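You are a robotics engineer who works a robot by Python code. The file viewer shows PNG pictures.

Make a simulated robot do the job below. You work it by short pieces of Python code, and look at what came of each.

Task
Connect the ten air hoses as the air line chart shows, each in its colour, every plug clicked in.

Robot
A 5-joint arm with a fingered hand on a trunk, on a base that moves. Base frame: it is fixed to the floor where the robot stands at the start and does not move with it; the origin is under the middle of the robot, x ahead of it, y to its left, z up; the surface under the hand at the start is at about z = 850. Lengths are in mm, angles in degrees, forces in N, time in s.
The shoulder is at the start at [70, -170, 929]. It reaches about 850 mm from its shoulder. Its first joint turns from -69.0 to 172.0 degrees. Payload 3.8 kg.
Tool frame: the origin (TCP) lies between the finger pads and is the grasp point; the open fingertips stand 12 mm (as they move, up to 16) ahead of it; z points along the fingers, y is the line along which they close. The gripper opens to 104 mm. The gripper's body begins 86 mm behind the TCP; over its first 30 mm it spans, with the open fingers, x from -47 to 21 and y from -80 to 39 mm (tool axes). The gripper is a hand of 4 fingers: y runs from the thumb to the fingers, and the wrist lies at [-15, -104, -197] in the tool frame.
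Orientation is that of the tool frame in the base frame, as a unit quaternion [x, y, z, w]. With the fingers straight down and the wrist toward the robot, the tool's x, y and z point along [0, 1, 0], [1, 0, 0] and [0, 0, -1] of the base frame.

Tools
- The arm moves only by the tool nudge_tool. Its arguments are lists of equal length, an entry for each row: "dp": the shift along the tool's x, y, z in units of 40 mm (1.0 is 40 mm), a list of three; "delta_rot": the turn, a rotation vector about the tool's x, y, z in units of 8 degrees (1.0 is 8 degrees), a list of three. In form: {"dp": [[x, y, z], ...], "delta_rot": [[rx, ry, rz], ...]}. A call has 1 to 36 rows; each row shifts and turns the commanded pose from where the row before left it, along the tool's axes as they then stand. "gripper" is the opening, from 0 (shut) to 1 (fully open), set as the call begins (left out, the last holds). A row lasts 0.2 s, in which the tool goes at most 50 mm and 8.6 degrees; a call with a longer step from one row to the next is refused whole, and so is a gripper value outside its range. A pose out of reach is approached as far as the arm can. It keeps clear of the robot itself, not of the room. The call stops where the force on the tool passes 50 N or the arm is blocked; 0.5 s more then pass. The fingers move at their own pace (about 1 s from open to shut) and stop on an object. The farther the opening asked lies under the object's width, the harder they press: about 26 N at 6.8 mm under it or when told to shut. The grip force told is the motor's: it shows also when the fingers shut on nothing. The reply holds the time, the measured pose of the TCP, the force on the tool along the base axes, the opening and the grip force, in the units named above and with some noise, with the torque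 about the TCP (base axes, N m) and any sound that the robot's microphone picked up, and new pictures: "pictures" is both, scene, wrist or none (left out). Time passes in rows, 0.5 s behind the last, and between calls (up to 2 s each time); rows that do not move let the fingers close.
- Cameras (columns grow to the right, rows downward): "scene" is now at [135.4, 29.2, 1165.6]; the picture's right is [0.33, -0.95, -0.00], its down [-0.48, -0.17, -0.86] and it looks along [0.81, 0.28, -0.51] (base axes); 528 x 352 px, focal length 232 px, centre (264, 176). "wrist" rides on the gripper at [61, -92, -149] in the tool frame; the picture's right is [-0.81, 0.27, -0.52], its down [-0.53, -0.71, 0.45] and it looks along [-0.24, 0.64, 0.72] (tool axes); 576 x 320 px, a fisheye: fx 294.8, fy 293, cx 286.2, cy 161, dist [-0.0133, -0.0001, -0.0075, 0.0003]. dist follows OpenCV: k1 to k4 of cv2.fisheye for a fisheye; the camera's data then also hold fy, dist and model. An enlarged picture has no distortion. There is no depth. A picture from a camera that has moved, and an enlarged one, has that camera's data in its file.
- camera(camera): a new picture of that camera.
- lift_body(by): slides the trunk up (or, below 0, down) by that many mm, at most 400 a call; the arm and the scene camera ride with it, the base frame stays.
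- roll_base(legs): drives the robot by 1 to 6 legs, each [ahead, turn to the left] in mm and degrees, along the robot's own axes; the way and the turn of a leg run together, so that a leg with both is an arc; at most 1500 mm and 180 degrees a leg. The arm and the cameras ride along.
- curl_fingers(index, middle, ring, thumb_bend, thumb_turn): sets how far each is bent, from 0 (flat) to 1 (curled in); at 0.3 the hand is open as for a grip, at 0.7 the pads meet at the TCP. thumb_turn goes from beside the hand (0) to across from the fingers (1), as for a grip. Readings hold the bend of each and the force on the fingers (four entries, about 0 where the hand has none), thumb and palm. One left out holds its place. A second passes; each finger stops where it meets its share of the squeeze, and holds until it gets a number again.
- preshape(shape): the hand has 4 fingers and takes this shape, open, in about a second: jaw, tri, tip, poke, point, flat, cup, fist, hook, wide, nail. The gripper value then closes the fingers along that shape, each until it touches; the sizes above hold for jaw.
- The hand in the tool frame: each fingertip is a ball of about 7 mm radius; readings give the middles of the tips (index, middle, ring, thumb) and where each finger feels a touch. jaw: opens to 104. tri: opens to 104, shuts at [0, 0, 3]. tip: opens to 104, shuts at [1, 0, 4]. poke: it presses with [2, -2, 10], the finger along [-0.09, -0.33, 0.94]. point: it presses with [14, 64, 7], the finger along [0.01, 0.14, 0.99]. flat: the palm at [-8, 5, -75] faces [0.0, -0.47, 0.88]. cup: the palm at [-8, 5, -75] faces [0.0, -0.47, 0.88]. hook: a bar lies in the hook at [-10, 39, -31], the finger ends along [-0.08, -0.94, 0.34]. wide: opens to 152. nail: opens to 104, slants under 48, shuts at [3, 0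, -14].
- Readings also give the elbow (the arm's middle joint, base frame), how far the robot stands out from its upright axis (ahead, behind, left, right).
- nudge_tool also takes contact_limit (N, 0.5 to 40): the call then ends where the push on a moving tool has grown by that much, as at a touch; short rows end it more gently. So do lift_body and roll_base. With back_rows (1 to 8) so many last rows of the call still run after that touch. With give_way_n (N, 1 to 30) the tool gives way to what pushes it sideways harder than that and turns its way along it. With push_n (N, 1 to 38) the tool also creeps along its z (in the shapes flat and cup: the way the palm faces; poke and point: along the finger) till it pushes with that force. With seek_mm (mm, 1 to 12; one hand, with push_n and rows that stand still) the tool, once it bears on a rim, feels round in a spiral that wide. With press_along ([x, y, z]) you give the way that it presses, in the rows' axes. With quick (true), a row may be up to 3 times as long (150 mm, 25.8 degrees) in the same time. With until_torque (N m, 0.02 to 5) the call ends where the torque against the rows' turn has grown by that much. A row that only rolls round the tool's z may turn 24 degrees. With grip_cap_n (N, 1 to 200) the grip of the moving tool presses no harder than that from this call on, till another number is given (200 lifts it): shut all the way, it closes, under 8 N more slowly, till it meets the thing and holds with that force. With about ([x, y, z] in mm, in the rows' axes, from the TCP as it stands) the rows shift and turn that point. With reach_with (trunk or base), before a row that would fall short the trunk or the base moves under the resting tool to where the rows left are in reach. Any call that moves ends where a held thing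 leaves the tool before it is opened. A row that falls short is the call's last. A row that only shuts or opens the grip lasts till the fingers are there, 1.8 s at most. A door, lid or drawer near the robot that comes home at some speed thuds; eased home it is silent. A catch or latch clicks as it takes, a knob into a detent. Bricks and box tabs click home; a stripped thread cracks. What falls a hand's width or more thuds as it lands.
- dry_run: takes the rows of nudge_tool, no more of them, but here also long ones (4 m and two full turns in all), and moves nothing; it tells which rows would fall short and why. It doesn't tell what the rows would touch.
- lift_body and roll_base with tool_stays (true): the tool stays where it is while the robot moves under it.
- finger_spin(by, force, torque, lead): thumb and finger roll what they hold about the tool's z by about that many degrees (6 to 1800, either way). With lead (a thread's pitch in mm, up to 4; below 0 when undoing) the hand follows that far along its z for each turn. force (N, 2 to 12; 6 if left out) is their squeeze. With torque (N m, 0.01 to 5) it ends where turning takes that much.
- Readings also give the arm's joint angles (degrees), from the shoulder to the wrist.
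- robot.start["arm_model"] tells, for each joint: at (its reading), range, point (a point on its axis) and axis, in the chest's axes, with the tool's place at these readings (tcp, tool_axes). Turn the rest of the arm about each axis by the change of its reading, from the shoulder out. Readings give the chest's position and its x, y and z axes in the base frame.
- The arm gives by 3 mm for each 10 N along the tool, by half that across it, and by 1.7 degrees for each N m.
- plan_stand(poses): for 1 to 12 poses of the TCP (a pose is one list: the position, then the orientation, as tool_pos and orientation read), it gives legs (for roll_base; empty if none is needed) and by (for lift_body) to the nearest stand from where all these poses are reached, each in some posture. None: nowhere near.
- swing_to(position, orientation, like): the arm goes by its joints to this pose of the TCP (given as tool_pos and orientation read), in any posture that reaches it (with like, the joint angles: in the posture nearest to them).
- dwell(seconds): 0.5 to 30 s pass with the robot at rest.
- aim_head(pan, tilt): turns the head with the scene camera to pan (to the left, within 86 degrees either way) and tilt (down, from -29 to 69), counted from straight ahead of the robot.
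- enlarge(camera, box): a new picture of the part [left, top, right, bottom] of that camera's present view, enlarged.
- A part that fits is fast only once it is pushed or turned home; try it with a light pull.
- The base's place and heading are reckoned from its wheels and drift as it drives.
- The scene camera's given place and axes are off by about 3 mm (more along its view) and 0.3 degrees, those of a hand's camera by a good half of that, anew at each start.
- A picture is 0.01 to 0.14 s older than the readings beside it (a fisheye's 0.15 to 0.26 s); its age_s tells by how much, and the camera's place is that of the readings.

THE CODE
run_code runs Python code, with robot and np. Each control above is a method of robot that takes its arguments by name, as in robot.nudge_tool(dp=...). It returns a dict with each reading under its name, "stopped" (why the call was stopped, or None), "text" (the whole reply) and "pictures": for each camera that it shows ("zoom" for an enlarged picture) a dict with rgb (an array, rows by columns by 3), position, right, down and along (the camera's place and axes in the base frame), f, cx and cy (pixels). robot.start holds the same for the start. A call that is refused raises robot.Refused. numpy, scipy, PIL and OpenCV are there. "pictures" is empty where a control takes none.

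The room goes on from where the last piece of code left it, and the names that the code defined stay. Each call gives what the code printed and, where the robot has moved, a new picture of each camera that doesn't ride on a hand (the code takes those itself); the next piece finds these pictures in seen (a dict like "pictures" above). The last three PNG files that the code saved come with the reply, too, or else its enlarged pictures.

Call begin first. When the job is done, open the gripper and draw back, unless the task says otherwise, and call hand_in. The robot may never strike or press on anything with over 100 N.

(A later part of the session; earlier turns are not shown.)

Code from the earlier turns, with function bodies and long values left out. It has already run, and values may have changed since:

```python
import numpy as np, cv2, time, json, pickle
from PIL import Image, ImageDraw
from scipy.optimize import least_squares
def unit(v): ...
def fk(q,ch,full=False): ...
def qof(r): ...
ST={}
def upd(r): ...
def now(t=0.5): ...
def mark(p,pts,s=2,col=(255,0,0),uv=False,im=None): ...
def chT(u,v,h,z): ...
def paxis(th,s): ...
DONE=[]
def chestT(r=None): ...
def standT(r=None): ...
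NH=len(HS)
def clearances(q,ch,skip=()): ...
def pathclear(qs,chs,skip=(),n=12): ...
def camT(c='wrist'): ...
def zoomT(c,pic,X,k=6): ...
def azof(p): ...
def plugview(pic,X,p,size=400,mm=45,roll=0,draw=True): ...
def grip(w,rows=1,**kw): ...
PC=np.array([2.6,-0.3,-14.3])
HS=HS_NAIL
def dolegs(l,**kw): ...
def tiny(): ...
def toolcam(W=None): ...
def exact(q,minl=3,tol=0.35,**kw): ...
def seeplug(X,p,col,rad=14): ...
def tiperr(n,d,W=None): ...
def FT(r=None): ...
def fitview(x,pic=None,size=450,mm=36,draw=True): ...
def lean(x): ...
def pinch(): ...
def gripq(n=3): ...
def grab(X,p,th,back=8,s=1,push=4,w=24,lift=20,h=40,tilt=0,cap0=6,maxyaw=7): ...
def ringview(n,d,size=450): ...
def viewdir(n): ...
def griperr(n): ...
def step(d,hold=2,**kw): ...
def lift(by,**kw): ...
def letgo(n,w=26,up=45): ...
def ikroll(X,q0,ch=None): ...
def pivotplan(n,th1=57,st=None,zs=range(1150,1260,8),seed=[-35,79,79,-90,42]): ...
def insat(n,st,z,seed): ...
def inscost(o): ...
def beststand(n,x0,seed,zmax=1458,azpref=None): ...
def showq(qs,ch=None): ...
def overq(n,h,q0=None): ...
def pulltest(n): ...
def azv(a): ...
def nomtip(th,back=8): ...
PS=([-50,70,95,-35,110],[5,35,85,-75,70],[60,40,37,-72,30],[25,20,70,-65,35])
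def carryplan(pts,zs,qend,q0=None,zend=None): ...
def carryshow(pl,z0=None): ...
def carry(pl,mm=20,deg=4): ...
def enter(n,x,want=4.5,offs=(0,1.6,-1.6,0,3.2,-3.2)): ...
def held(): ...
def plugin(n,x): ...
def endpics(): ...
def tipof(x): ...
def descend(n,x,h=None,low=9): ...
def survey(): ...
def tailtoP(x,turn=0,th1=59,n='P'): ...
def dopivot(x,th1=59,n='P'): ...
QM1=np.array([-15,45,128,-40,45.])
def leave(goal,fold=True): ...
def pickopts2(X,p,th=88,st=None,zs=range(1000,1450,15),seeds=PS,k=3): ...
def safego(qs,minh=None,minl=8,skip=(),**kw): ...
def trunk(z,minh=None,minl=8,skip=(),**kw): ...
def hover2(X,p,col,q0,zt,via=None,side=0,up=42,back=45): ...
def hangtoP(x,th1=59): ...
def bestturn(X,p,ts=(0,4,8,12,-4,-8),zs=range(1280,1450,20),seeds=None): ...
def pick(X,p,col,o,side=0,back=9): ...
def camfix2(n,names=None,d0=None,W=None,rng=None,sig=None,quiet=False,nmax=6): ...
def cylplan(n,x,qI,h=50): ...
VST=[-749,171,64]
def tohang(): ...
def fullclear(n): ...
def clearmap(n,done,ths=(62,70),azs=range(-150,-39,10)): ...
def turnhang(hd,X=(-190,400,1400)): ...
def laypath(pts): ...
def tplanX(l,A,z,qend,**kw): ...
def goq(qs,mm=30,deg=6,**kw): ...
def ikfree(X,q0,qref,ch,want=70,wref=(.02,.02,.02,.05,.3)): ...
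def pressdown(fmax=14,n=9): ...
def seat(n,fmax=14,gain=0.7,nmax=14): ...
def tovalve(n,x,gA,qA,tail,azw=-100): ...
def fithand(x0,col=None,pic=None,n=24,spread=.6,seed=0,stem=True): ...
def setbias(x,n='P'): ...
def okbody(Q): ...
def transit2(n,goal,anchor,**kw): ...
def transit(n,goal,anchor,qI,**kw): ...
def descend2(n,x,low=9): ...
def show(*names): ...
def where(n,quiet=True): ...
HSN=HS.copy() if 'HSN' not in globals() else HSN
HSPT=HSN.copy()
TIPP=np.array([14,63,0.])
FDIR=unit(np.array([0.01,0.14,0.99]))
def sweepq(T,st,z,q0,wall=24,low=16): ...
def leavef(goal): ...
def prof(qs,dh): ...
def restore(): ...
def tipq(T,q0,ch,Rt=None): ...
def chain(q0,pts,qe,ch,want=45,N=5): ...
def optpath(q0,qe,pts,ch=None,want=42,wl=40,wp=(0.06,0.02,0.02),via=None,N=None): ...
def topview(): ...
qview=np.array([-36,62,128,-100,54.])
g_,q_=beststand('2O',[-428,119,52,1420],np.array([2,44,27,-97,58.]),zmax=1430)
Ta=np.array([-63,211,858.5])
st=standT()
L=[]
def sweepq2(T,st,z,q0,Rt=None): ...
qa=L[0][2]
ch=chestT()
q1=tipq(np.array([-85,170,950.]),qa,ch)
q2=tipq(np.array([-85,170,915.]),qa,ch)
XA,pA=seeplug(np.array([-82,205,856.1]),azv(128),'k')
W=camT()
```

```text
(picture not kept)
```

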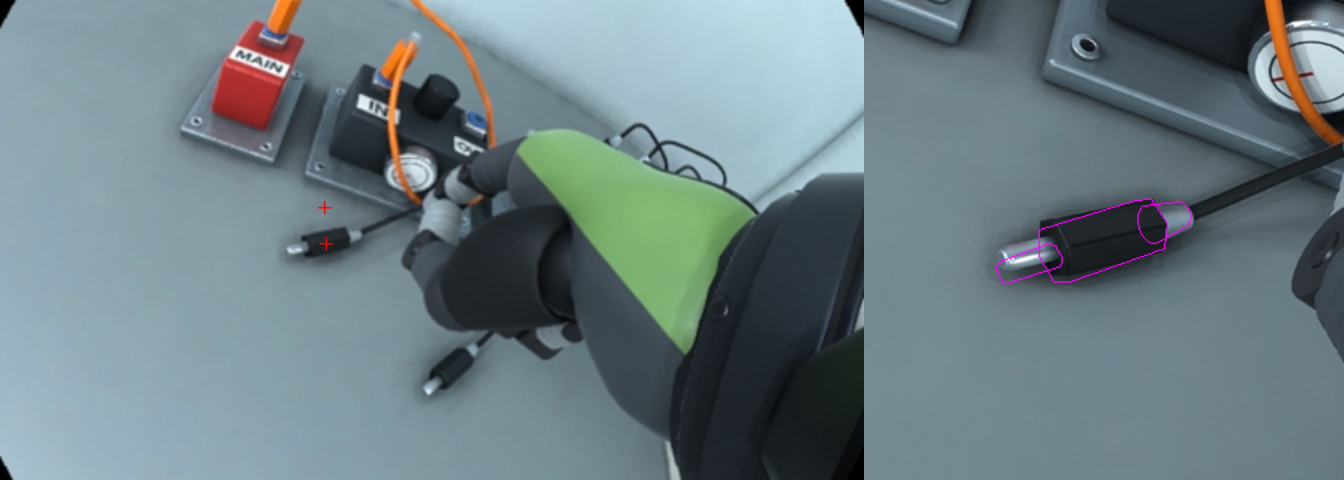

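```python
tiny()
code='''
def sweep(Ta,Tb,qa,z0=858.6):
    ch=chestT(); P,R=toolcam(); T=P+R@TIPP; P,R=fk(qof(ST['r']),ch); off=T-(P+R@TIPP); off[2]=0
    q=tipq(np.r_[Ta[:2],T[2]]-off,qa,ch); exact(q,mm=12); now(); P,R=toolcam(); T=P+R@TIPP
    r=upd(robot.lift_body(by=float(855-T[2]),contact_limit=1.5)); s_=r['stopped']; r=now(); P,R=toolcam(); T=P+R@TIPP; print('down',T.round(1),FT().round(1),bool(s_),r['finger forces'])
    assert T[2]<860,'stopped high'
    upd(robot.lift_body(by=3)); now(); ch=chestT(); q=qof(ST['r']); P,R=fk(q,ch); T0=P+R@TIPP; P2,R2=toolcam(); T=P2+R2@TIPP; qs=[]
    for t in np.linspace(0,1,6)[1:]: q=tipq(T0+t*np.r_[np.array(Tb[:2])-T[:2],0.5],q,ch,R); qs.append(q)
    r=safego(qs,minl=-3,mm=3,deg=1.5,contact_limit=4); s_=r['stopped']; r=now(); P,R=toolcam(); T=P+R@TIPP; print('swept',T.round(1),FT().round(1),s_)
    lift(45); now()
'''
open('lib87.py','w').write(code); exec(code)
sweep([-65,210.5],[-102,195],qa)
q=tipq(np.array([-115,150,920.]),qof(ST['r']),chestT()); safego(q,mm=15); now(1)
XA,pA=seeplug(np.array([-115,192,856.1]),azv(130),'k')
W=camT(); Image.fromarray(np.hstack([cv2.resize(np.array(mark(W,[XA],1)),(864,480)),cv2.resize(ST['pv'],(480,480))])).save('a.png')
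```

```text
down [-65.4 210.2 856.3] [-0.1 -0.4  0.7] False [0.8, 0.0, 0.1, 0.0, 0.0, 0.0]
swept [-101.5  193.6  858.6] [ 0.1 -0.1  0.2] None
plug [-113.29  185.67  856.1 ] az 138.9 score 168 off [-0.22 -0.57  0.41]
at 4106 s; hardest press of base, trunk or arm so far: 42 N; pictures: scene, t.png, a.png
```

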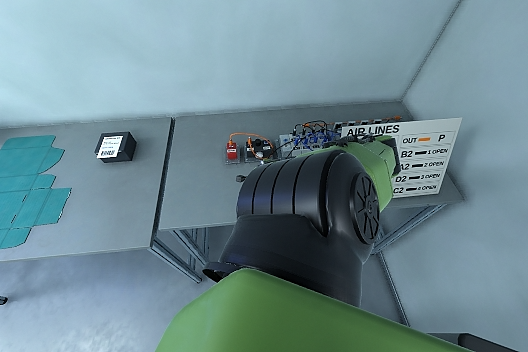

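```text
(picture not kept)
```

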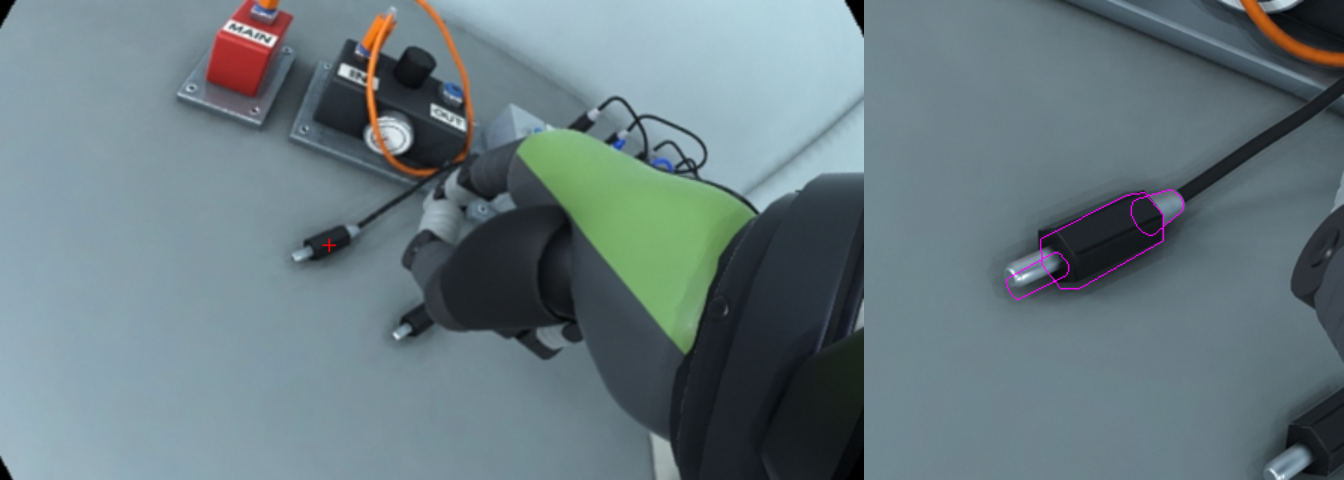

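```python
tiny()
q=tipq(np.array([-125,150,990.]),qof(ST['r']),chestT()); safego(q,mm=20)
upd(robot.preshape(shape='nail')); grip(26,4,grip_cap_n=200); HS[:]=HSN
X=XA+[1,0.5,0]; p=azv(136.5)
t,o=bestturn(X,p,ts=(0,4,8,12),zs=range(1280,1450,20),seeds=PS[:2]); st=standT(); a,b=clearances(o[2],chT(st[0],st[1],st[2]+t,o[1])); print(b[:NH].round(),a.min())
```

```text
turn 12 cost 0.01 z 1420 [-46.  57.  61.  10.  81.] {'th': 87.9, 'yaw': 0.0, 'tilt': -0.1}
[  1.   1.   6.  25.  40.  46.   8.  24.  38.  56.  73.  11.  14.  19.  25.  22.  29.  52.  60.  68. 102. 132. 140.] 133.8689245850325
at 4111 s; hardest press of base, trunk or arm so far: 42 N; pictures: scene, t.png
```

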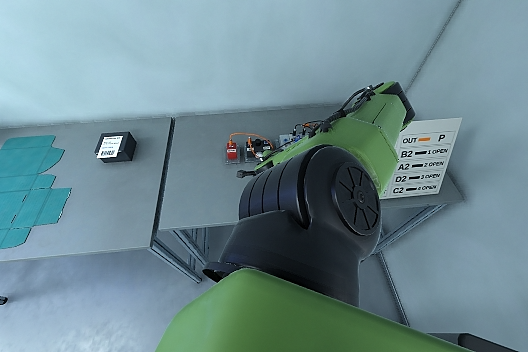

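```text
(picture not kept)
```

```python
tiny()
dolegs([0,0,t]); o=pickopts2(X,p,zs=range(1380,1445,10),seeds=[o[2]],k=1)[0]
X,p=hover2(X,p,'k',o[2],o[1],side=12,back=32); print(X,azof(p))
W=camT(); Image.fromarray(np.hstack([cv2.resize(np.array(mark(W,[X],1)),(864,480)),cv2.resize(ST['pv'],(480,480))])).save('a.png')
```

```text
legs [[0.0, 12.0]] stand [-749.5  171.5   76.6 1462.2] 
cost 0.04 z 1420 [-46.  57.  60.  11.  81.] hard 134 {'th': 87.7, 'yaw': 0.1, 'tilt': -0.2}
plug [-114.36  189.64  856.1 ] az 129.8 score 169 off [-1.37 -0.4  -0.53]
[-114.36  189.64  856.1 ] 129.7716539455575
at 4118 s; hardest press of base, trunk or arm so far: 42 N; pictures: scene, t.png, a.png
```

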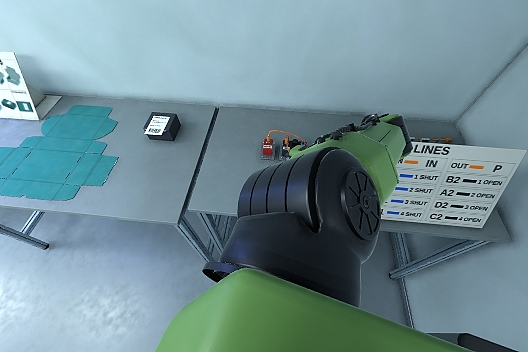

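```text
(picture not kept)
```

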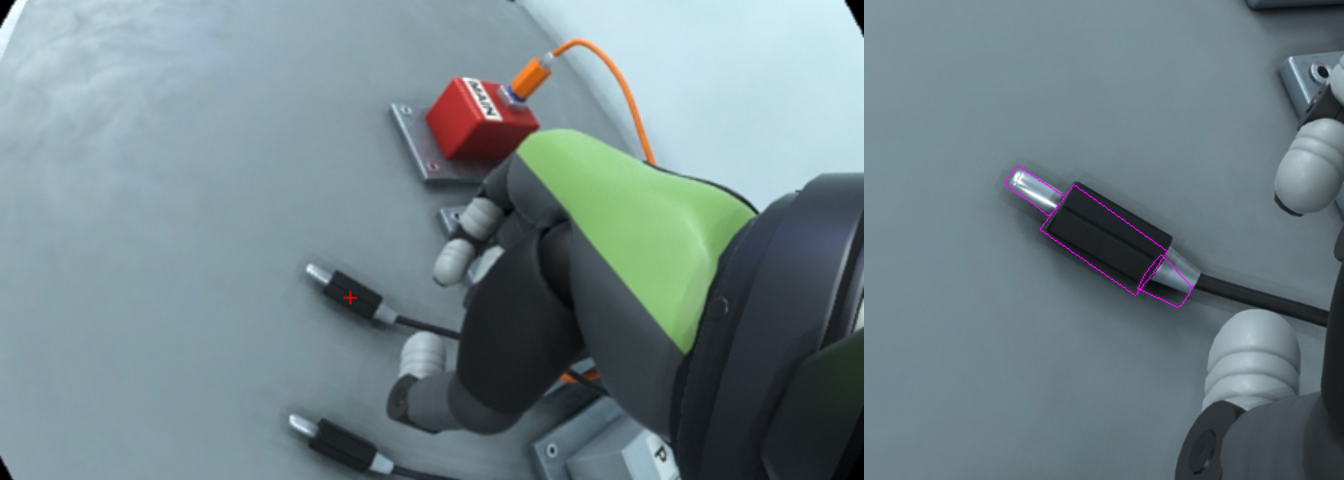

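```python
tiny()
p=azv(134.5); X=X+1.2*azv(44); ST['col']='k'
zw=zoomT('wrist',camT(),X,3.5); pv=plugview(zw,X,p,360,55)
x0=grab(X,p,88,back=9); now(1); g=gripq(); print(g); x=fithand(x0); ST['tip']=tipof(x)
Image.fromarray(np.hstack([cv2.resize(pv,(450,450)),fitview(x)])).save('a.png')
```

```text
grab [88.1, 0.5, -0.4] down [-0.  -0.2  1.9] (0.9, 0.5) on table (1.9, 13.9, 26.1) lifted (1.2, 13.1, 25.8)
(1.3, 12.6, 26.2)
inhand th=-88.3 yaw=-1.9 roll=-14 tip=[ 35.5  -2.7 -12.7] (+-0.0) score=0.38 axis-mid=[-0.  -0.2  1.4] grip at -7.9
at 4131 s; hardest press of base, trunk or arm so far: 42 N; pictures: scene, t.png, a.png
```

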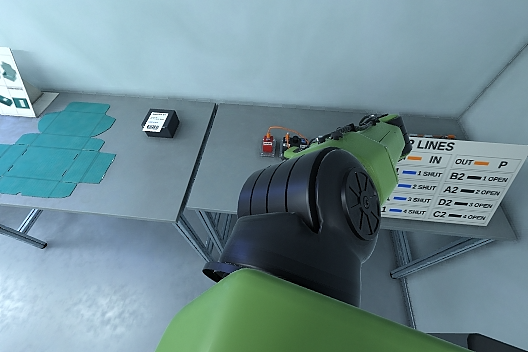

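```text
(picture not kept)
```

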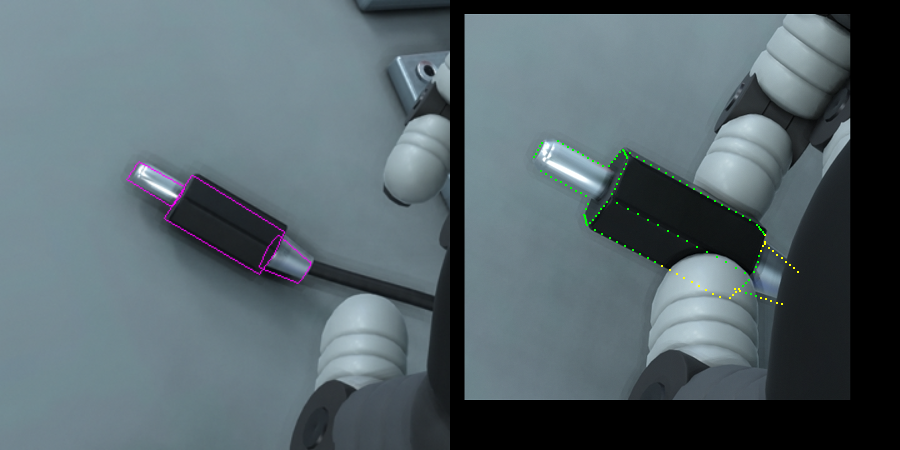

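```python
tiny()
trunk(1478,minl=0); held(); q0=qof(ST['r']); ch=chestT()
qa=ikroll(np.array([-135,135,960.]),q0+[0,0,5,-10,-5]); qb=ikroll(np.array([-125,140,1040.]),qa+[0,0,5,-25,-15]); qc=ikroll(np.array([-115,175,1070.]),qb+[0,0,0,-10,-5]); showq([qa,qb,qc])
safego([qa,qb,qc],mm=14,deg=3); held(); print(FT().round(1)); W0=robot.camera(camera='wrist')['pictures']['wrist']['rgb']
dolegs([0,0,(64-standT()[2])*1.02]); held(); x=fithand(x,n=12); ST['tip']=tipof(x); qP,zP=pivotplan('P',54); print(pinch().round())
pl=carryplan([(-100,80,1050),(-45,65,1040)],[1410,1350],qP,zend=zP+95); carryshow(pl); carry(pl); print(gripq())
W=robot.camera(camera='wrist')['pictures']['wrist']['rgb']
Image.fromarray(np.hstack([cv2.resize(W0,(810,450)),cv2.resize(W,(810,450))])).save('a.png')
```

```text
[-60.  66.  61.  29.  76.] [-134.  136.  957.] x [-0.92  0.37  0.08] z [-0.13 -0.09 -0.99] hard 107 low 86
[-60.  72.  46.  65.  61.] [-123.  141. 1036.] x [-0.98 -0.11  0.17] z [-0.17  0.04 -0.98] hard 126 low 145
[-60.  77.  45.  72.  56.] [-115.  175. 1069.] x [-0.94 -0.31  0.14] z [-0.16  0.06 -0.98] hard 164 low 166
[-0.1  0.6 -0.8]
legs [[0.0, -13.0]] stand [-748.6  171.9   63.3 1479.1] 
inhand th=-87.3 yaw=-0.6 roll=-14 tip=[ 35.3  -2.  -11.9] (+-1.1) score=0.40 axis-mid=[-0.1  0.3  1.4] grip at -7.2
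pivot plan cost 0.99 z 1198 [-40.  84.  88. -92.  44.] [  15.   66.   57. -105.   33.] low [14. 24. 28. 27. 19. 19. 22. 16. 12.] hard 102
[-130.   27. 1071.]
[-54.  82.  42.  79.  52.] 1410 [ -99.   81. 1047.] x [-1.  -0.2  0. ] [ 62. 165. 247.]
[-47.  82. 102. -95.  48.] 1350 [ -43.   65. 1037.] x [-0.1  0.1 -1. ] [ 51.  44. 175.]
[-40.  84.  88. -92.  44.] 1293 [  23.   42. 1033.] x [ 0.   0.1 -1. ] [168. 108. 177.]
(0.3, 13.7, 26.0)
at 4155 s; hardest press of base, trunk or arm so far: 42 N; pictures: scene, t.png, a.png
```

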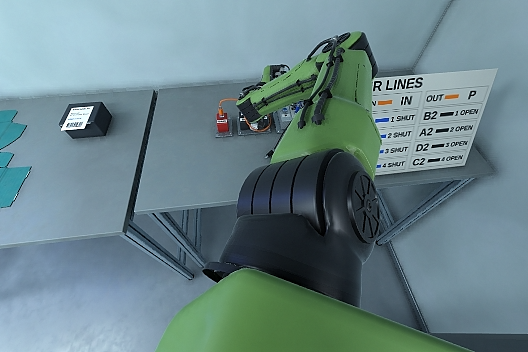

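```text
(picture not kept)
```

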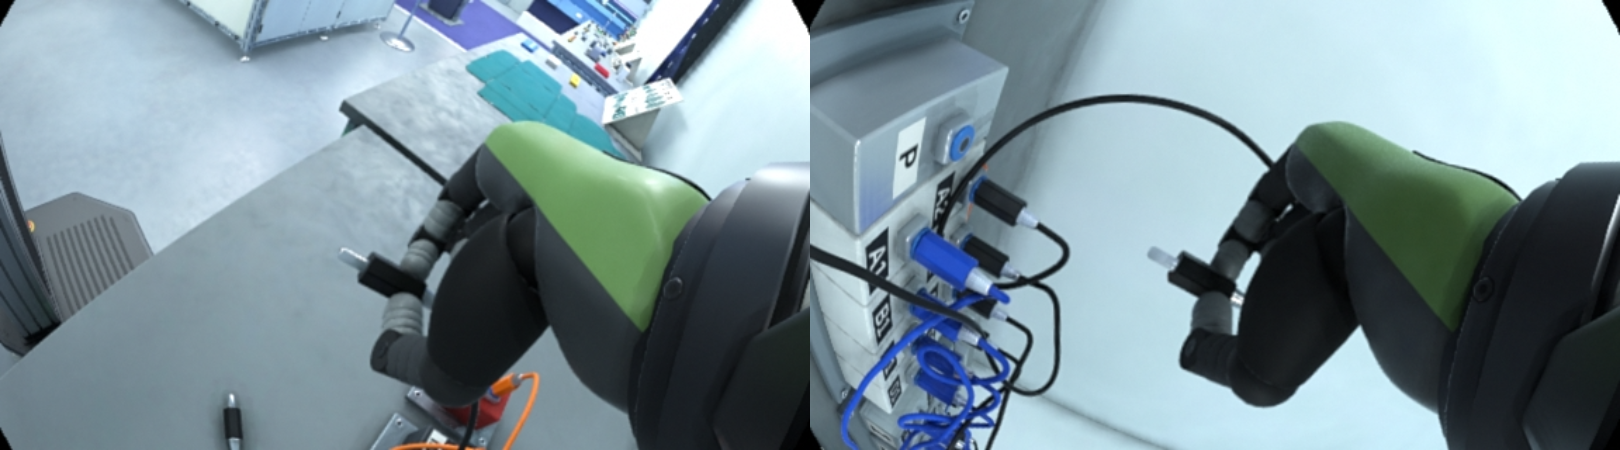

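```python
tiny()
x=dopivot(x,54); lift(50); now(1); x=fithand(x,n=16); print(gripq())
W=robot.camera(camera='wrist')['pictures']['wrist']['rgb']
Image.fromarray(np.hstack([cv2.resize(W,(810,450)),fitview(x)])).save('a.png')
nomtip(66); g2,qI2=beststand('2O',[-415,108,43,1420],np.array([9,44,24,-102,61.]),zmax=1430); ST['tip']=tipof(x)
```

```text
inhand th=-87.8 yaw=-2.6 roll=-22 tip=[ 36.   -3.2 -14.1] (+-0.0) score=0.42 axis-mid=[-0.  -0.3 -0.1] grip at -7.6
fix [ 0.3 -0.7  1.4] P:0.64/0.0
inhand th=-87.8 yaw=-2.6 roll=-22 tip=[ 36.   -3.3 -13.8] (+-0.0) score=0.42 axis-mid=[-0.  -0.4  0.2] grip at -7.6
fix [ 1.8 -0.9 -1.2] P:0.83/0.0 OUT:0.80/0.1
over P [ 2.2 -1.4  9.1] lean [-0.2  0.1]
enter 0 [-0.6  0.8  2.5] 1.7:-0.6 3.6:1.3 3.9:3.2 at along -0.8 side -0.2
inhand th=-87.6 yaw=-3.1 roll=-22 tip=[ 35.4  -2.8 -12.8] (+-0.0) score=0.40 axis-mid=[-0.  -0.3  0.7] grip at -7.5
pivot F [[0.2, -1.2, 1.6], [0.1, -1.2, 1.1], [-0.6, -1.0, 1.5]] out 0.0 []
inhand th=-65.4 yaw=-3.4 roll=-28 tip=[31.7 -3.5 -0.7] (+-0.0) score=0.43 axis-mid=[ 0.  -0.4 -0.1] grip at -6.6
(2.6, 12.7, 25.8)
inhand th=-64.8 yaw=-3.2 roll=-29 tip=[31.7 -3.4 -0.7] (+-1.5) score=0.42 axis-mid=[ 0.1 -0.5 -0.3] grip at -6.6
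(2.7, 12.8, 25.9)
2O stand [-420.  109.   45. 1430.] cost 1.33 [   8.   45.   23. -100.   60.] e 0.0 hard 55 low 20 arm 81 base 54 az -126
at 4190 s; hardest press of base, trunk or arm so far: 42 N; pictures: scene, t.png, a.png
```

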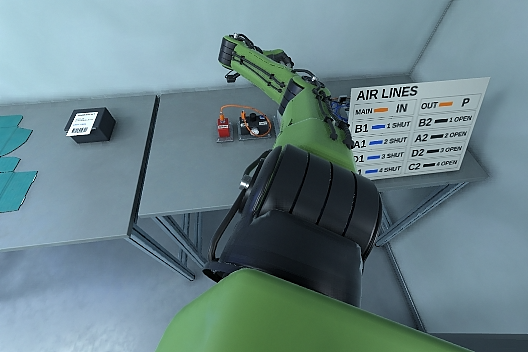

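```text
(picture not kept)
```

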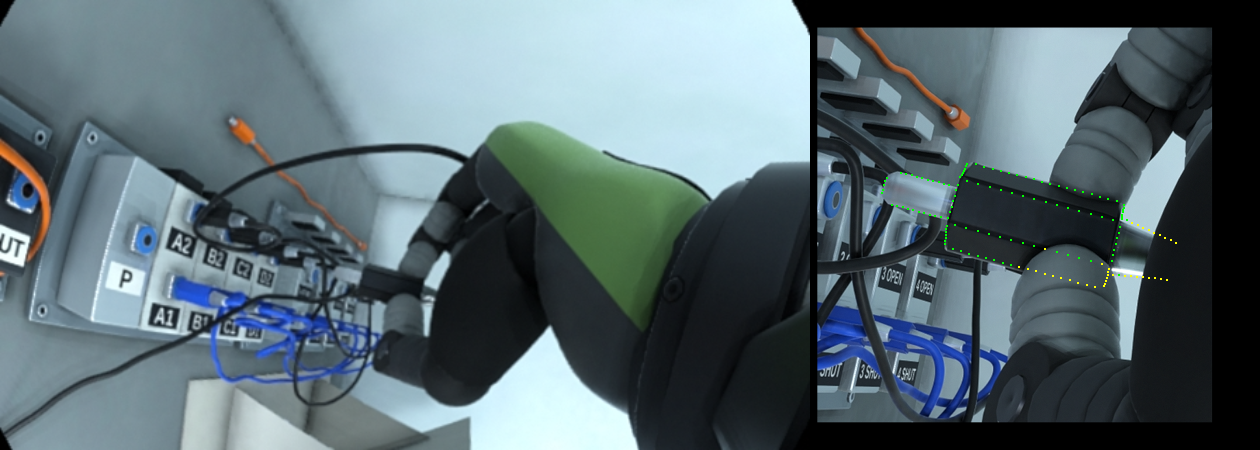

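```python
tiny()
ST['anchor']='A2'; transit('2O',g2,'A2',qI2,tmax=305); print(standT(), gripq())
x=fithand(x,n=16); ST['tip']=tipof(x)
W=robot.camera(camera='wrist')['pictures']['wrist']['rgb']
Image.fromarray(np.hstack([cv2.resize(W,(810,450)),fitview(x)])).save('a.png')
```

```text
cost 12.5 bad [] hard 59 low 97 tether 292 last [ 96. 119. 208.] base 62 end [-421.  101.   43. 1474.]
stand [-589.7  130.8  -14.3 1474.2] (1.1, 13.9, 25.9)
loc n=7/7 score=0.86 rot=1.64 shift=[ 2.69 20.52] res=0.7 MAIN IN OUT P A1 B1 C1
cost 8.1 bad [] hard 58 low 131 tether 301 last [ 91. 120. 194.] base 54 end [-420.  109.   45. 1474.]
stand [-418.6  108.6   46.1 1475.2] (1.2, 13.4, 25.8)
loc n=3/3 score=0.89 rot=-1.08 shift=[ 2.18 -7.9 ] res=0.6 MAIN IN OUT
[-418.2  109.2   44.9 1475.2] [-25.6  57.2 119.  -90.4  56. ] [ 157.  -20. 1079.]
[-418.2   109.16   44.95 1475.2 ] (1.6, 13.2, 26.2)
inhand th=-68.2 yaw=-0.9 roll=-28 tip=[32.6 -1.9 -2.2] (+-0.0) score=0.39 axis-mid=[-0.2  0.3  0.6] grip at -6.9
at 4246 s; hardest press of base, trunk or arm so far: 42 N; pictures: scene, t.png, a.png
```

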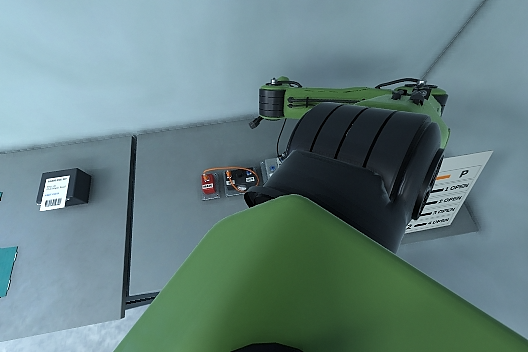

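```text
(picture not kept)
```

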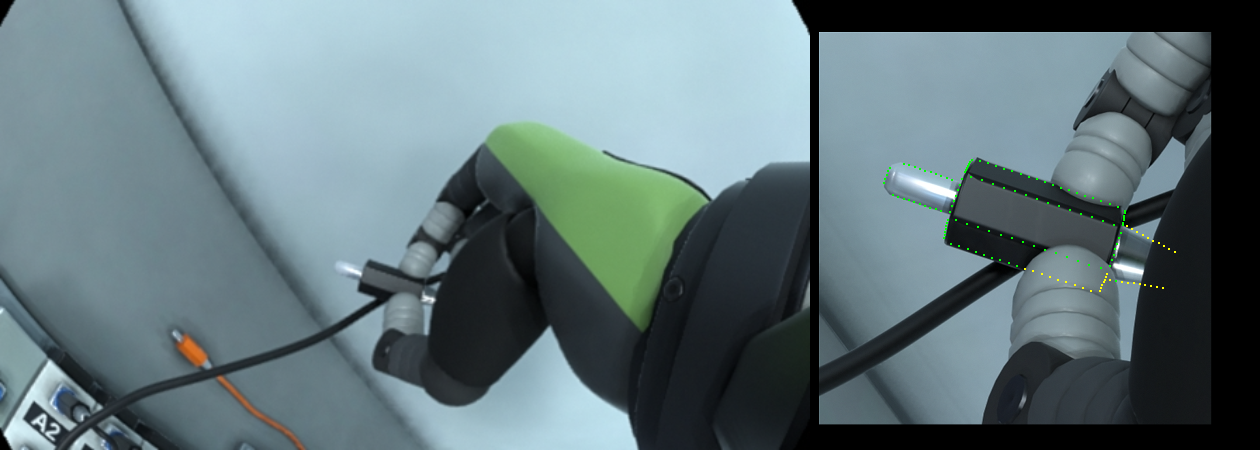

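```python
tiny()
x,qs,qI=cylplan('2O',x,qI2,h=60); ST['qback']=qof(ST['r'])
```

```text
inhand th=-68.2 yaw=-0.7 roll=-27 tip=[32.5 -1.7 -2. ] (+-0.0) score=0.40 axis-mid=[-0.3  0.3  0.8] grip at -6.9
cost 1.52 z 1420 [   9.   45.   22. -102.   58.] e 0.0 hard 55 low 20 arm 81 base 54 az -127
[ -14.   48.   69. -105.   54.] [ 103. -245. 1004.] x [ 0.3   0.36 -0.89] z [-0.63 -0.63 -0.46] hard 77 low 93
[   6.   46.   27. -104.   51.] [  52. -290. 1001.] x [ 0.27  0.13 -0.95] z [-0.92 -0.27 -0.3 ] hard 56 low 56
[[168, -107, 1051], [149, -184, 1024], [103, -245, 1004], [97, -270, 1002], [79, -285, 1001], [52, -290, 1001]] [ 56.  56. 131.]
at 4249 s; hardest press of base, trunk or arm so far: 42 N; pictures: scene, t.png
```

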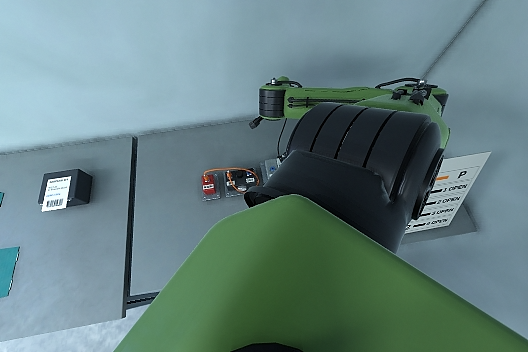

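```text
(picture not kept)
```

```python
tiny()
r=safego(qs[:1],mm=14,deg=3,contact_limit=3); now(1); held(); print(FT().round(1),gripq()); W0=robot.camera(camera='wrist')['pictures']['wrist']['rgb']
if not r['stopped']:
    r=safego(qs[1:],mm=10,deg=3,contact_limit=3); now(1); held()
x=fithand(x,n=16); ST['tip']=tipof(x); ST['d']=camfix2('2O'); print(gripq(),FT().round(1), tiperr('2O',ST['d']) if ST['d'] is not None else None)
W=robot.camera(camera='wrist')['pictures']['wrist']['rgb']
Image.fromarray(np.hstack([cv2.resize(W0,(810,450)),cv2.resize(W,(810,450))])).save('a.png')
```

```text
[0.  0.1 0. ] (0.8, 12.7, 26.2)
inhand th=-76.8 yaw=-6.2 roll=-24 tip=[34.3 -5.8 -8.7] (+-2.8) score=0.40 axis-mid=[ 0.2 -0.7 -1.3] grip at -6.9
fix [ 2.6 -2.1 -0.8] 2O:0.65/0.0 1O:0.62/0.2
(1.1, 13.4, 26.0) [-0.2  0.3 -0.2] (array([ 5.67,  1.75, 60.64]), array([ 0.03,  0.13, -0.99]))
at 4270 s; hardest press of base, trunk or arm so far: 42 N; pictures: scene, t.png, a.png
```

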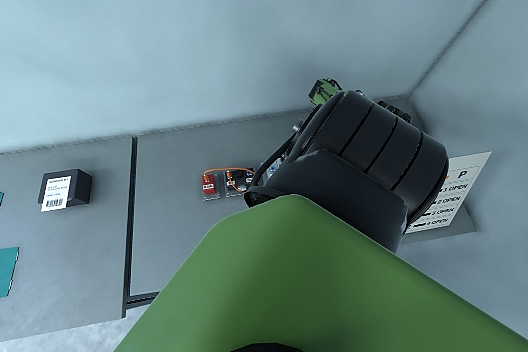

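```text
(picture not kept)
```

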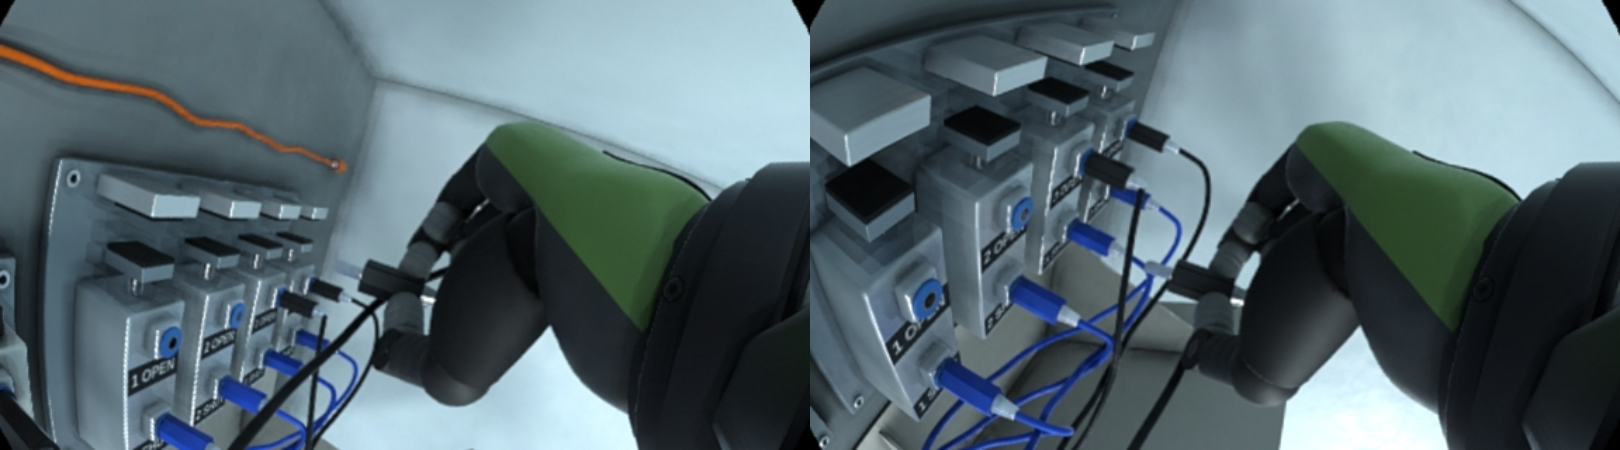

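```python
tiny()
x=fithand(x,n=30); ST['tip']=tipof(x); fv=fitview(x); st=standT()
for z in range(1380,1465,12):
    o2=insat('2O',st,z,qI); print('cost %.2f z %d'%(inscost(o2),z),o2[0].round(),'e %.1f hard %.0f low %.0f arm %.0f base %.0f az %.0f'%o2[1:])
Image.fromarray(fv).save('a.png')
```

```text
inhand th=-76.4 yaw=-5.8 roll=30 tip=[34.2 -5.4 -8.2] (+-0.3) score=0.41 axis-mid=[ 0.2 -0.6 -1. ] grip at -6.9
cost 79.08 z 1380 [  -1.   47.   40. -114.   53.] e 2.8 hard 11 low 20 arm 51 base 53 az -124
cost 384.33 z 1392 [  -5.   47.   45. -114.   54.] e 6.4 hard 5 low 21 arm 48 base 53 az -119
cost 1077.81 z 1404 [  -5.   46.   44. -112.   55.] e 10.9 hard 11 low 20 arm 52 base 53 az -119
cost 2155.04 z 1416 [  -4.   45.   42. -109.   56.] e 15.4 hard 17 low 19 arm 54 base 53 az -119
cost 3640.10 z 1428 [  -4.   44.   41. -107.   57.] e 20.1 hard 24 low 18 arm 57 base 53 az -118
cost 5558.95 z 1440 [  -3.   44.   40. -105.   57.] e 24.8 hard 31 low 18 arm 60 base 53 az -118
cost 7939.33 z 1452 [  -3.   43.   38. -103.   58.] e 29.7 hard 38 low 17 arm 63 base 53 az -118
cost 10810.70 z 1464 [  -3.   42.   37. -101.   58.] e 34.7 hard 46 low 18 arm 66 base 53 az -117
at 4271 s; hardest press of base, trunk or arm so far: 42 N; pictures: scene, t.png, a.png
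```

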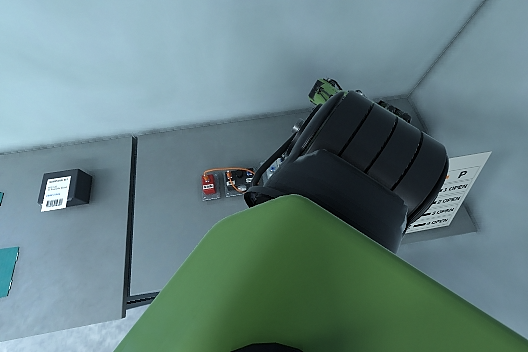

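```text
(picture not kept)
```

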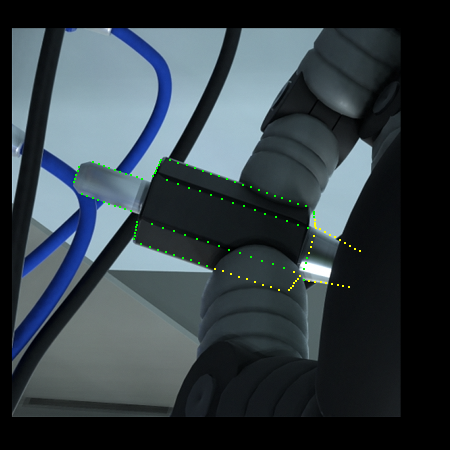

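```python
tiny()
tipA,paA=tipof(x); print(paA.round(3))
for th in (68,70,72):
    ST['tip']=(tipA,unit(paxis(th,1)+[0,paA[1],0])); L=[]
    for z in range(1370,1465,6): o2=insat('2O',st,z,qI); L.append((inscost(o2),z,o2))
    c,z,o2=min(L,key=lambda a:a[0]); print(th,'cost %.2f z %d'%(c,z),o2[0].round(),'e %.1f hard %.0f low %.0f arm %.0f base %.0f az %.0f'%o2[1:])
ST['tip']=(tipA,paA)
```

```text
[ 0.97 -0.07  0.23]
68 cost 1.73 z 1418 [   8.   45.   22. -103.   60.] e 0.0 hard 52 low 16 arm 76 base 53 az -128
70 cost 2.25 z 1400 [  10.   47.   21. -106.   58.] e 0.0 hard 49 low 16 arm 76 base 53 az -131
72 cost 2.70 z 1388 [   9.   47.   24. -109.   56.] e 0.0 hard 44 low 16 arm 72 base 53 az -132
at 4271 s; hardest press of base, trunk or arm so far: 42 N; pictures: t.png
```

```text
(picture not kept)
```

```python
tiny()
n='2O'; ST['tip']=(tipA,unit(paxis(69,1)+[0,paA[1],0])); e=where(n); q=overq(n,60,q0=np.array([9,46,22,-104,59.])); print(q.round(1),pathclear([qof(ST['r']),q],chestT()))
safego(q,mm=8,deg=2,minl=3,skip=[n]); now(); e=where(n); print(e.round(1))
trunk(standT()[3]-e[2]+9,minl=2,skip=[n]); now(); x=fithand(x,n=12,spread=.4); ST['tip']=tipof(x); e=where(n,False)
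print('over',e.round(1),'lean',np.degrees(-tiperr(n,ST['d'])[1][:2]).round(1),qof(ST['r']).round(),standT()[3]); fullclear(n); print(FT().round(1),gripq())
W=robot.camera(camera='wrist')['pictures']['wrist']['rgb']
Image.fromarray(np.hstack([cv2.resize(W,(810,450)),fitview(x)])).save('a.png')
```

```text
[  10.3   46.    19.9 -104.4   59.4] (np.float64(51.8), np.float64(57.5), np.float64(131.6))
[ 0.3 -1.3 59.7]
inhand th=-75.7 yaw=-5.6 roll=-24 tip=[34.3 -5.4 -8. ] (+-2.4) score=0.38 axis-mid=[ 0.3 -0.6 -1.3] grip at -6.9
fix [ 2.1 -1.4 -0.6] 2O:0.67/0.0 1O:0.63/0.1
over [-0.2 -0.7  8.8] lean [-7.  -1.4] [  11.   46.   19. -103.   60.] 1431.6
at depth: hard 54 [23 21 17 19 36 42 21 26 31 32 41 17 38 36 47 48 66 75 47 46 55 48 59] arm 78
[-0.3  0.3 -0.1] (0.9, 13.4, 26.3)
at 4278 s; hardest press of base, trunk or arm so far: 42 N; pictures: scene, t.png, a.png
```

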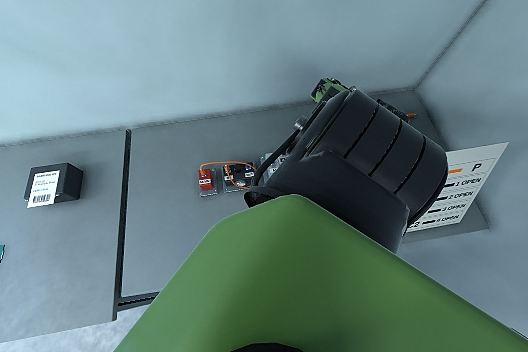

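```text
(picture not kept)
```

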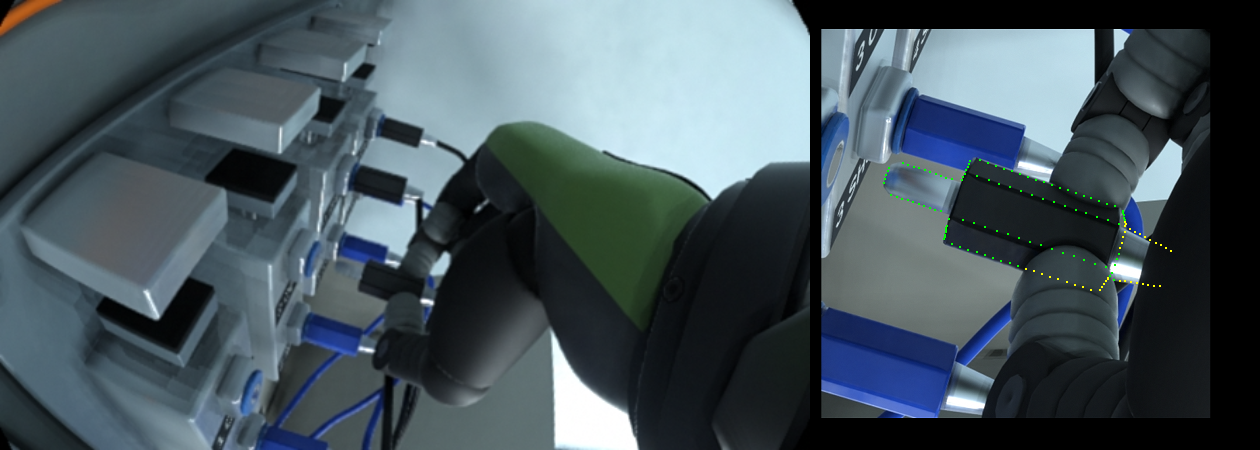

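```python
tiny()
setbias(x,n)
try:
    x=enter(n,x)
finally:
    x=fithand(x,n=12,spread=0.4,stem=False); ST['tip']=tipof(x); e=where(n); ax=tiperr(n,ST['d'],ST['W'])[1]
    print('tip',e.round(1),'lean',np.degrees(-ax[:2]).round(1),'grip',griperr(n).round(1),'view',viewdir(n).round(2),FT().round(1),gripq())
    Image.fromarray(np.hstack([ringview(n,ST['d'],450),fitview(x)])).save('a.png')
```

```text
enter 0 [1.6 1.2 2.3] -0.5:4.1 at along -2.1 side 1.0
inhand th=-75.4 yaw=-5.4 roll=-24 tip=[34.2 -5.2 -8. ] (+-2.1) score=0.39 axis-mid=[ 0.3 -0.6 -1.3] grip at -6.9
enter 1.6 [0.4 0.3 2.5] -0.5:4.4 at along -0.3 side -0.2
inhand th=-70.4 yaw=-2.0 roll=29 tip=[33.5 -3.2 -5. ] (+-0.3) score=0.39 axis-mid=[ 0.4 -0.4 -1. ] grip at -6.8
enter -1.6 [3.  2.2 2.9] 0.8:-0.2 2.1:2.5 4.2:1.4 at along -3.0 side -0.3
inhand th=-70.9 yaw=-4.2 roll=29 tip=[33.1 -3.3 -3.8] (+-0.4) score=0.39 axis-mid=[-0.1  0.6  0.5] grip at -6.8
tip [ 2.4  2.8 -4.3] lean [-2.1 -0.7] grip [ 1.3  2.4 27.5] view [-0.72 -0.7  -0.  ] [-0.5  0.2  1.5] (1.4, 13.5, 25.6)
at 4297 s; hardest press of base, trunk or arm so far: 42 N; pictures: scene, t.png, a.png
```

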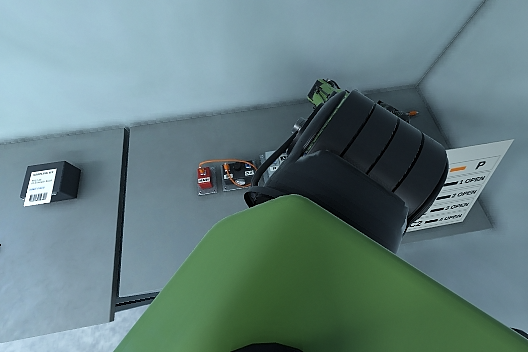

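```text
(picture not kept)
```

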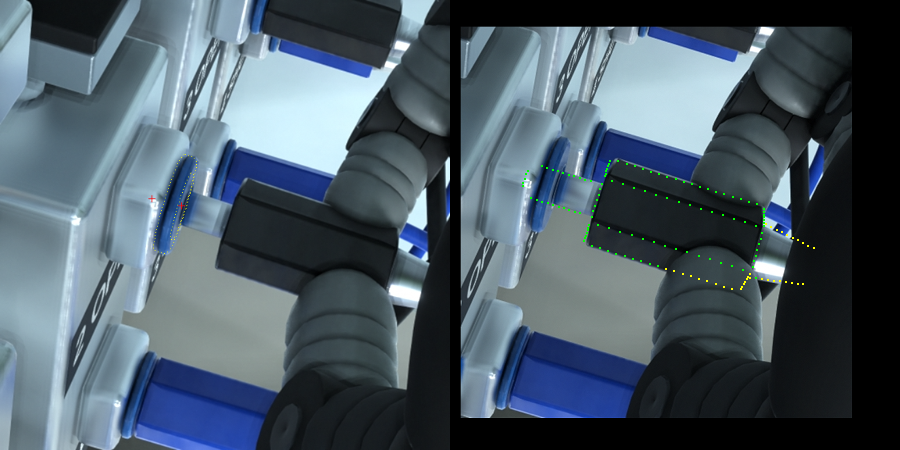

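```python
tiny()
step(np.array([0.9,0.4,0.]),2); ok=seat(n); print('snap',ok,FT().round(1))
if ok: print('pull ok',pulltest(n))
W=robot.camera(camera='wrist')['pictures']['wrist']['rgb']
Image.fromarray(np.hstack([cv2.resize(W,(810,450)),ringview(n,ST['d'],450)])).save('a.png')
```

```text
4.2:1.2(-0.2,0.7|-2,-0) 5.2:4.1(-0.6,0.3|-2,-0) 7.1:7.4(0.2,0.5|-2,-1) 7.7:9.2(0.4,0.2|-1,-1) 10.0:9.0(0.6,0.1|-2,-1) ['heard: snap'] 12.3:8.7(0.7,0.2|-2,-2) 12.9:12.1(0.3,-0.2|-2,-2)
snap True [-2.2 -1.6 12. ]
pull [12.5, -4.5] depth 11.2 []
pull ok True
at 4307 s; hardest press of base, trunk or arm so far: 42 N; pictures: scene, t.png, a.png
```

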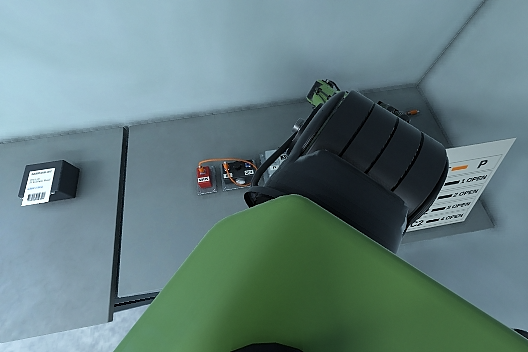

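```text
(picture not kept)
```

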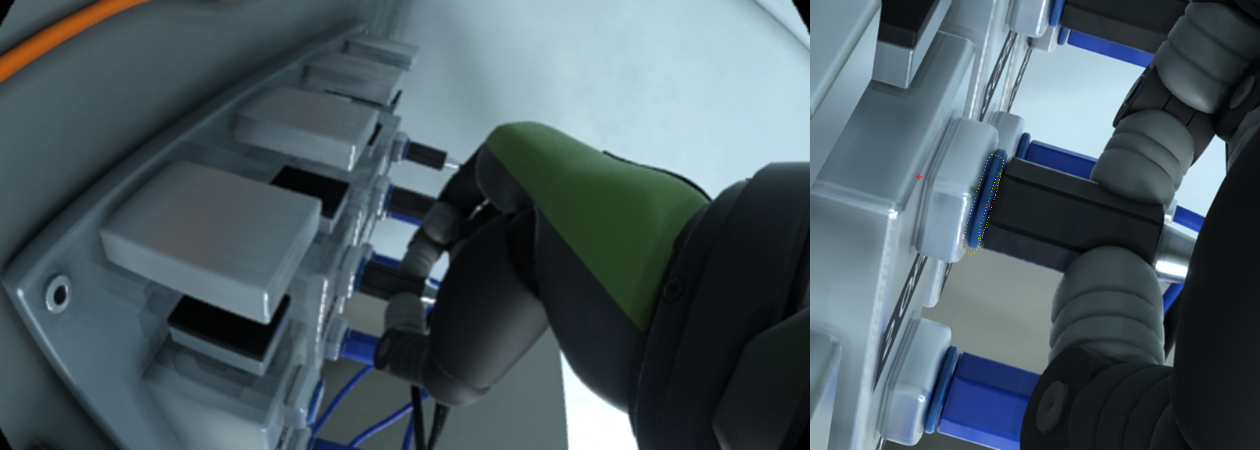

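```python
tiny()
letgo(n,up=45); W0=robot.camera(camera='wrist')['pictures']['wrist']['rgb']
r=lift(1482-standT()[3],contact_limit=3); now(1); print(r['stopped'],FT().round(1),ST['r']['finger forces'])
W=robot.camera(camera='wrist')['pictures']['wrist']['rgb']
Image.fromarray(np.hstack([cv2.resize(W0,(810,450)),cv2.resize(W,(810,450))])).save('a.png')
```

```text
let go [-0.2 -0.1 -0.7]  []
None [ 0.3  0.5 -0.5] [0.1, 0.0, 0.0, 0.0, 0.0, 0.0]
at 4316 s; hardest press of base, trunk or arm so far: 42 N; pictures: scene, t.png, a.png
```

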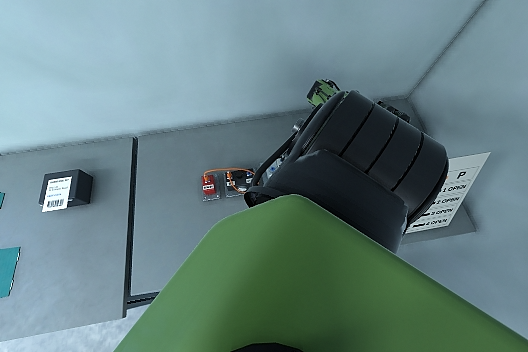

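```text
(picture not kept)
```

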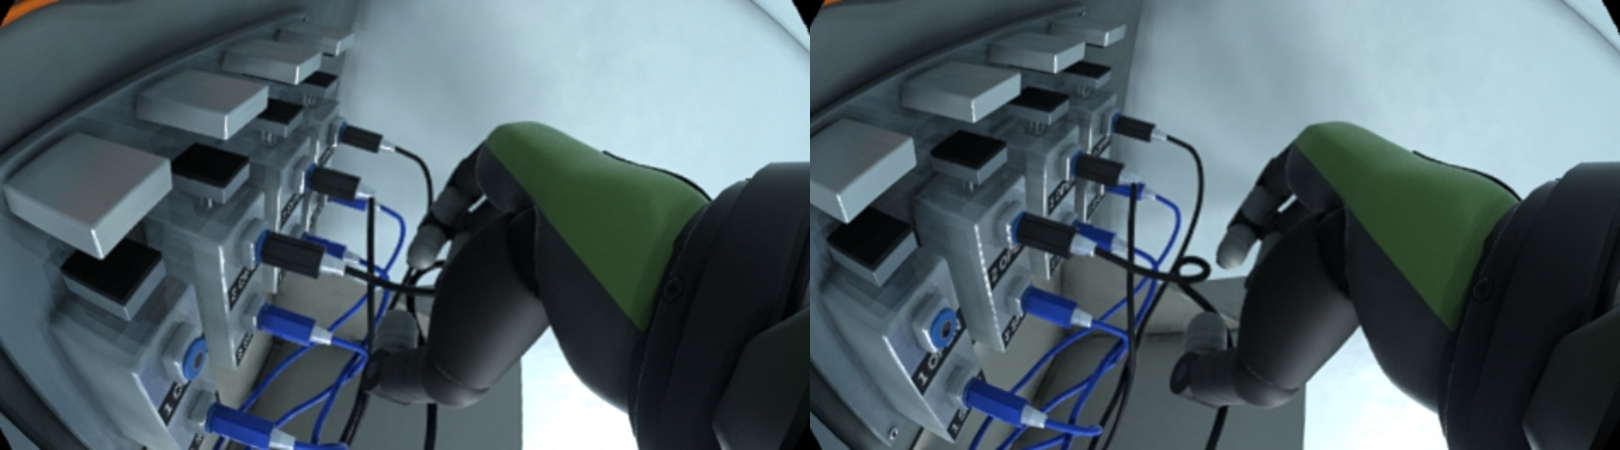

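```python
tiny()
r=safego([qs[1],qs[0]],mm=10,deg=3,minl=3,contact_limit=2.5); now(1); print(r['stopped'],FT().round(1)); W0=robot.camera(camera='wrist')['pictures']['wrist']['rgb']
Image.fromarray(cv2.resize(W0,(1152,640))).save('a.png')
```

```text
None [-0.   0.1  0.3]
at 4321 s; hardest press of base, trunk or arm so far: 42 N; pictures: scene, t.png, a.png
```

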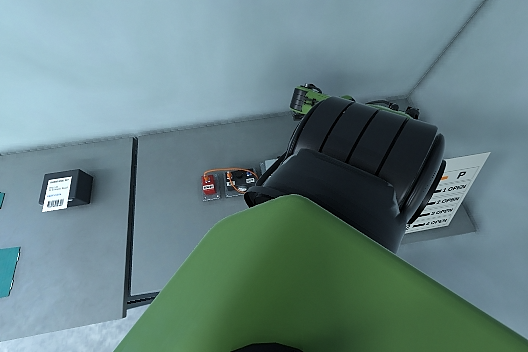

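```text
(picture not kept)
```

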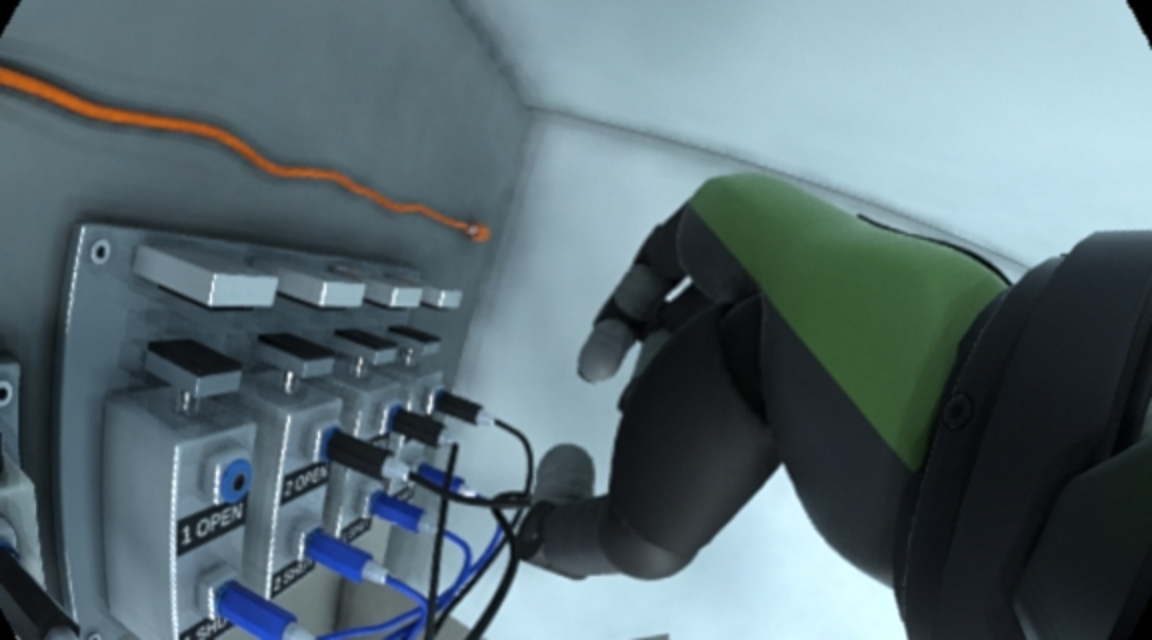

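```python
tiny()
safego([ST['qback']],mm=16,deg=3,minl=3); leave(VST)
safego([QM1,qview],mm=30); now(1); X,p=seeplug(np.array([-142,121,856.1]),azv(138),'k')
W=camT(); Image.fromarray(np.hstack([cv2.resize(W['rgb'],(1152,640)),cv2.resize(ST['pv'],(640,640))])).resize((1568,560)).save('a.png')
t,o=bestturn(X,p,ts=(-8,-4,0,4,8,12),zs=range(1280,1450,20),seeds=PS[:2])
```

```text
legs [[0.0, -56.0], [-168.0, 0.0]] stand [-589.1  149.8  -13.8 1486. ] 
legs [[0.0, 3.0], [-163.0, 0.0], [0.0, 73.0]] stand [-748.   170.1   67.6 1486.4] 
[-748.   169.2   65.4 1486.4]
plug [-144.51  122.09  856.1 ] az 137.9 score 187 off [-0.37  0.75 -0.32]
turn 0 cost 0.01 z 1400 [-49.  62.  73.   7.  77.] {'th': 87.9, 'yaw': 0.0, 'tilt': -0.1}
at 4349 s; hardest press of base, trunk or arm so far: 42 N; pictures: scene, t.png, a.png
```

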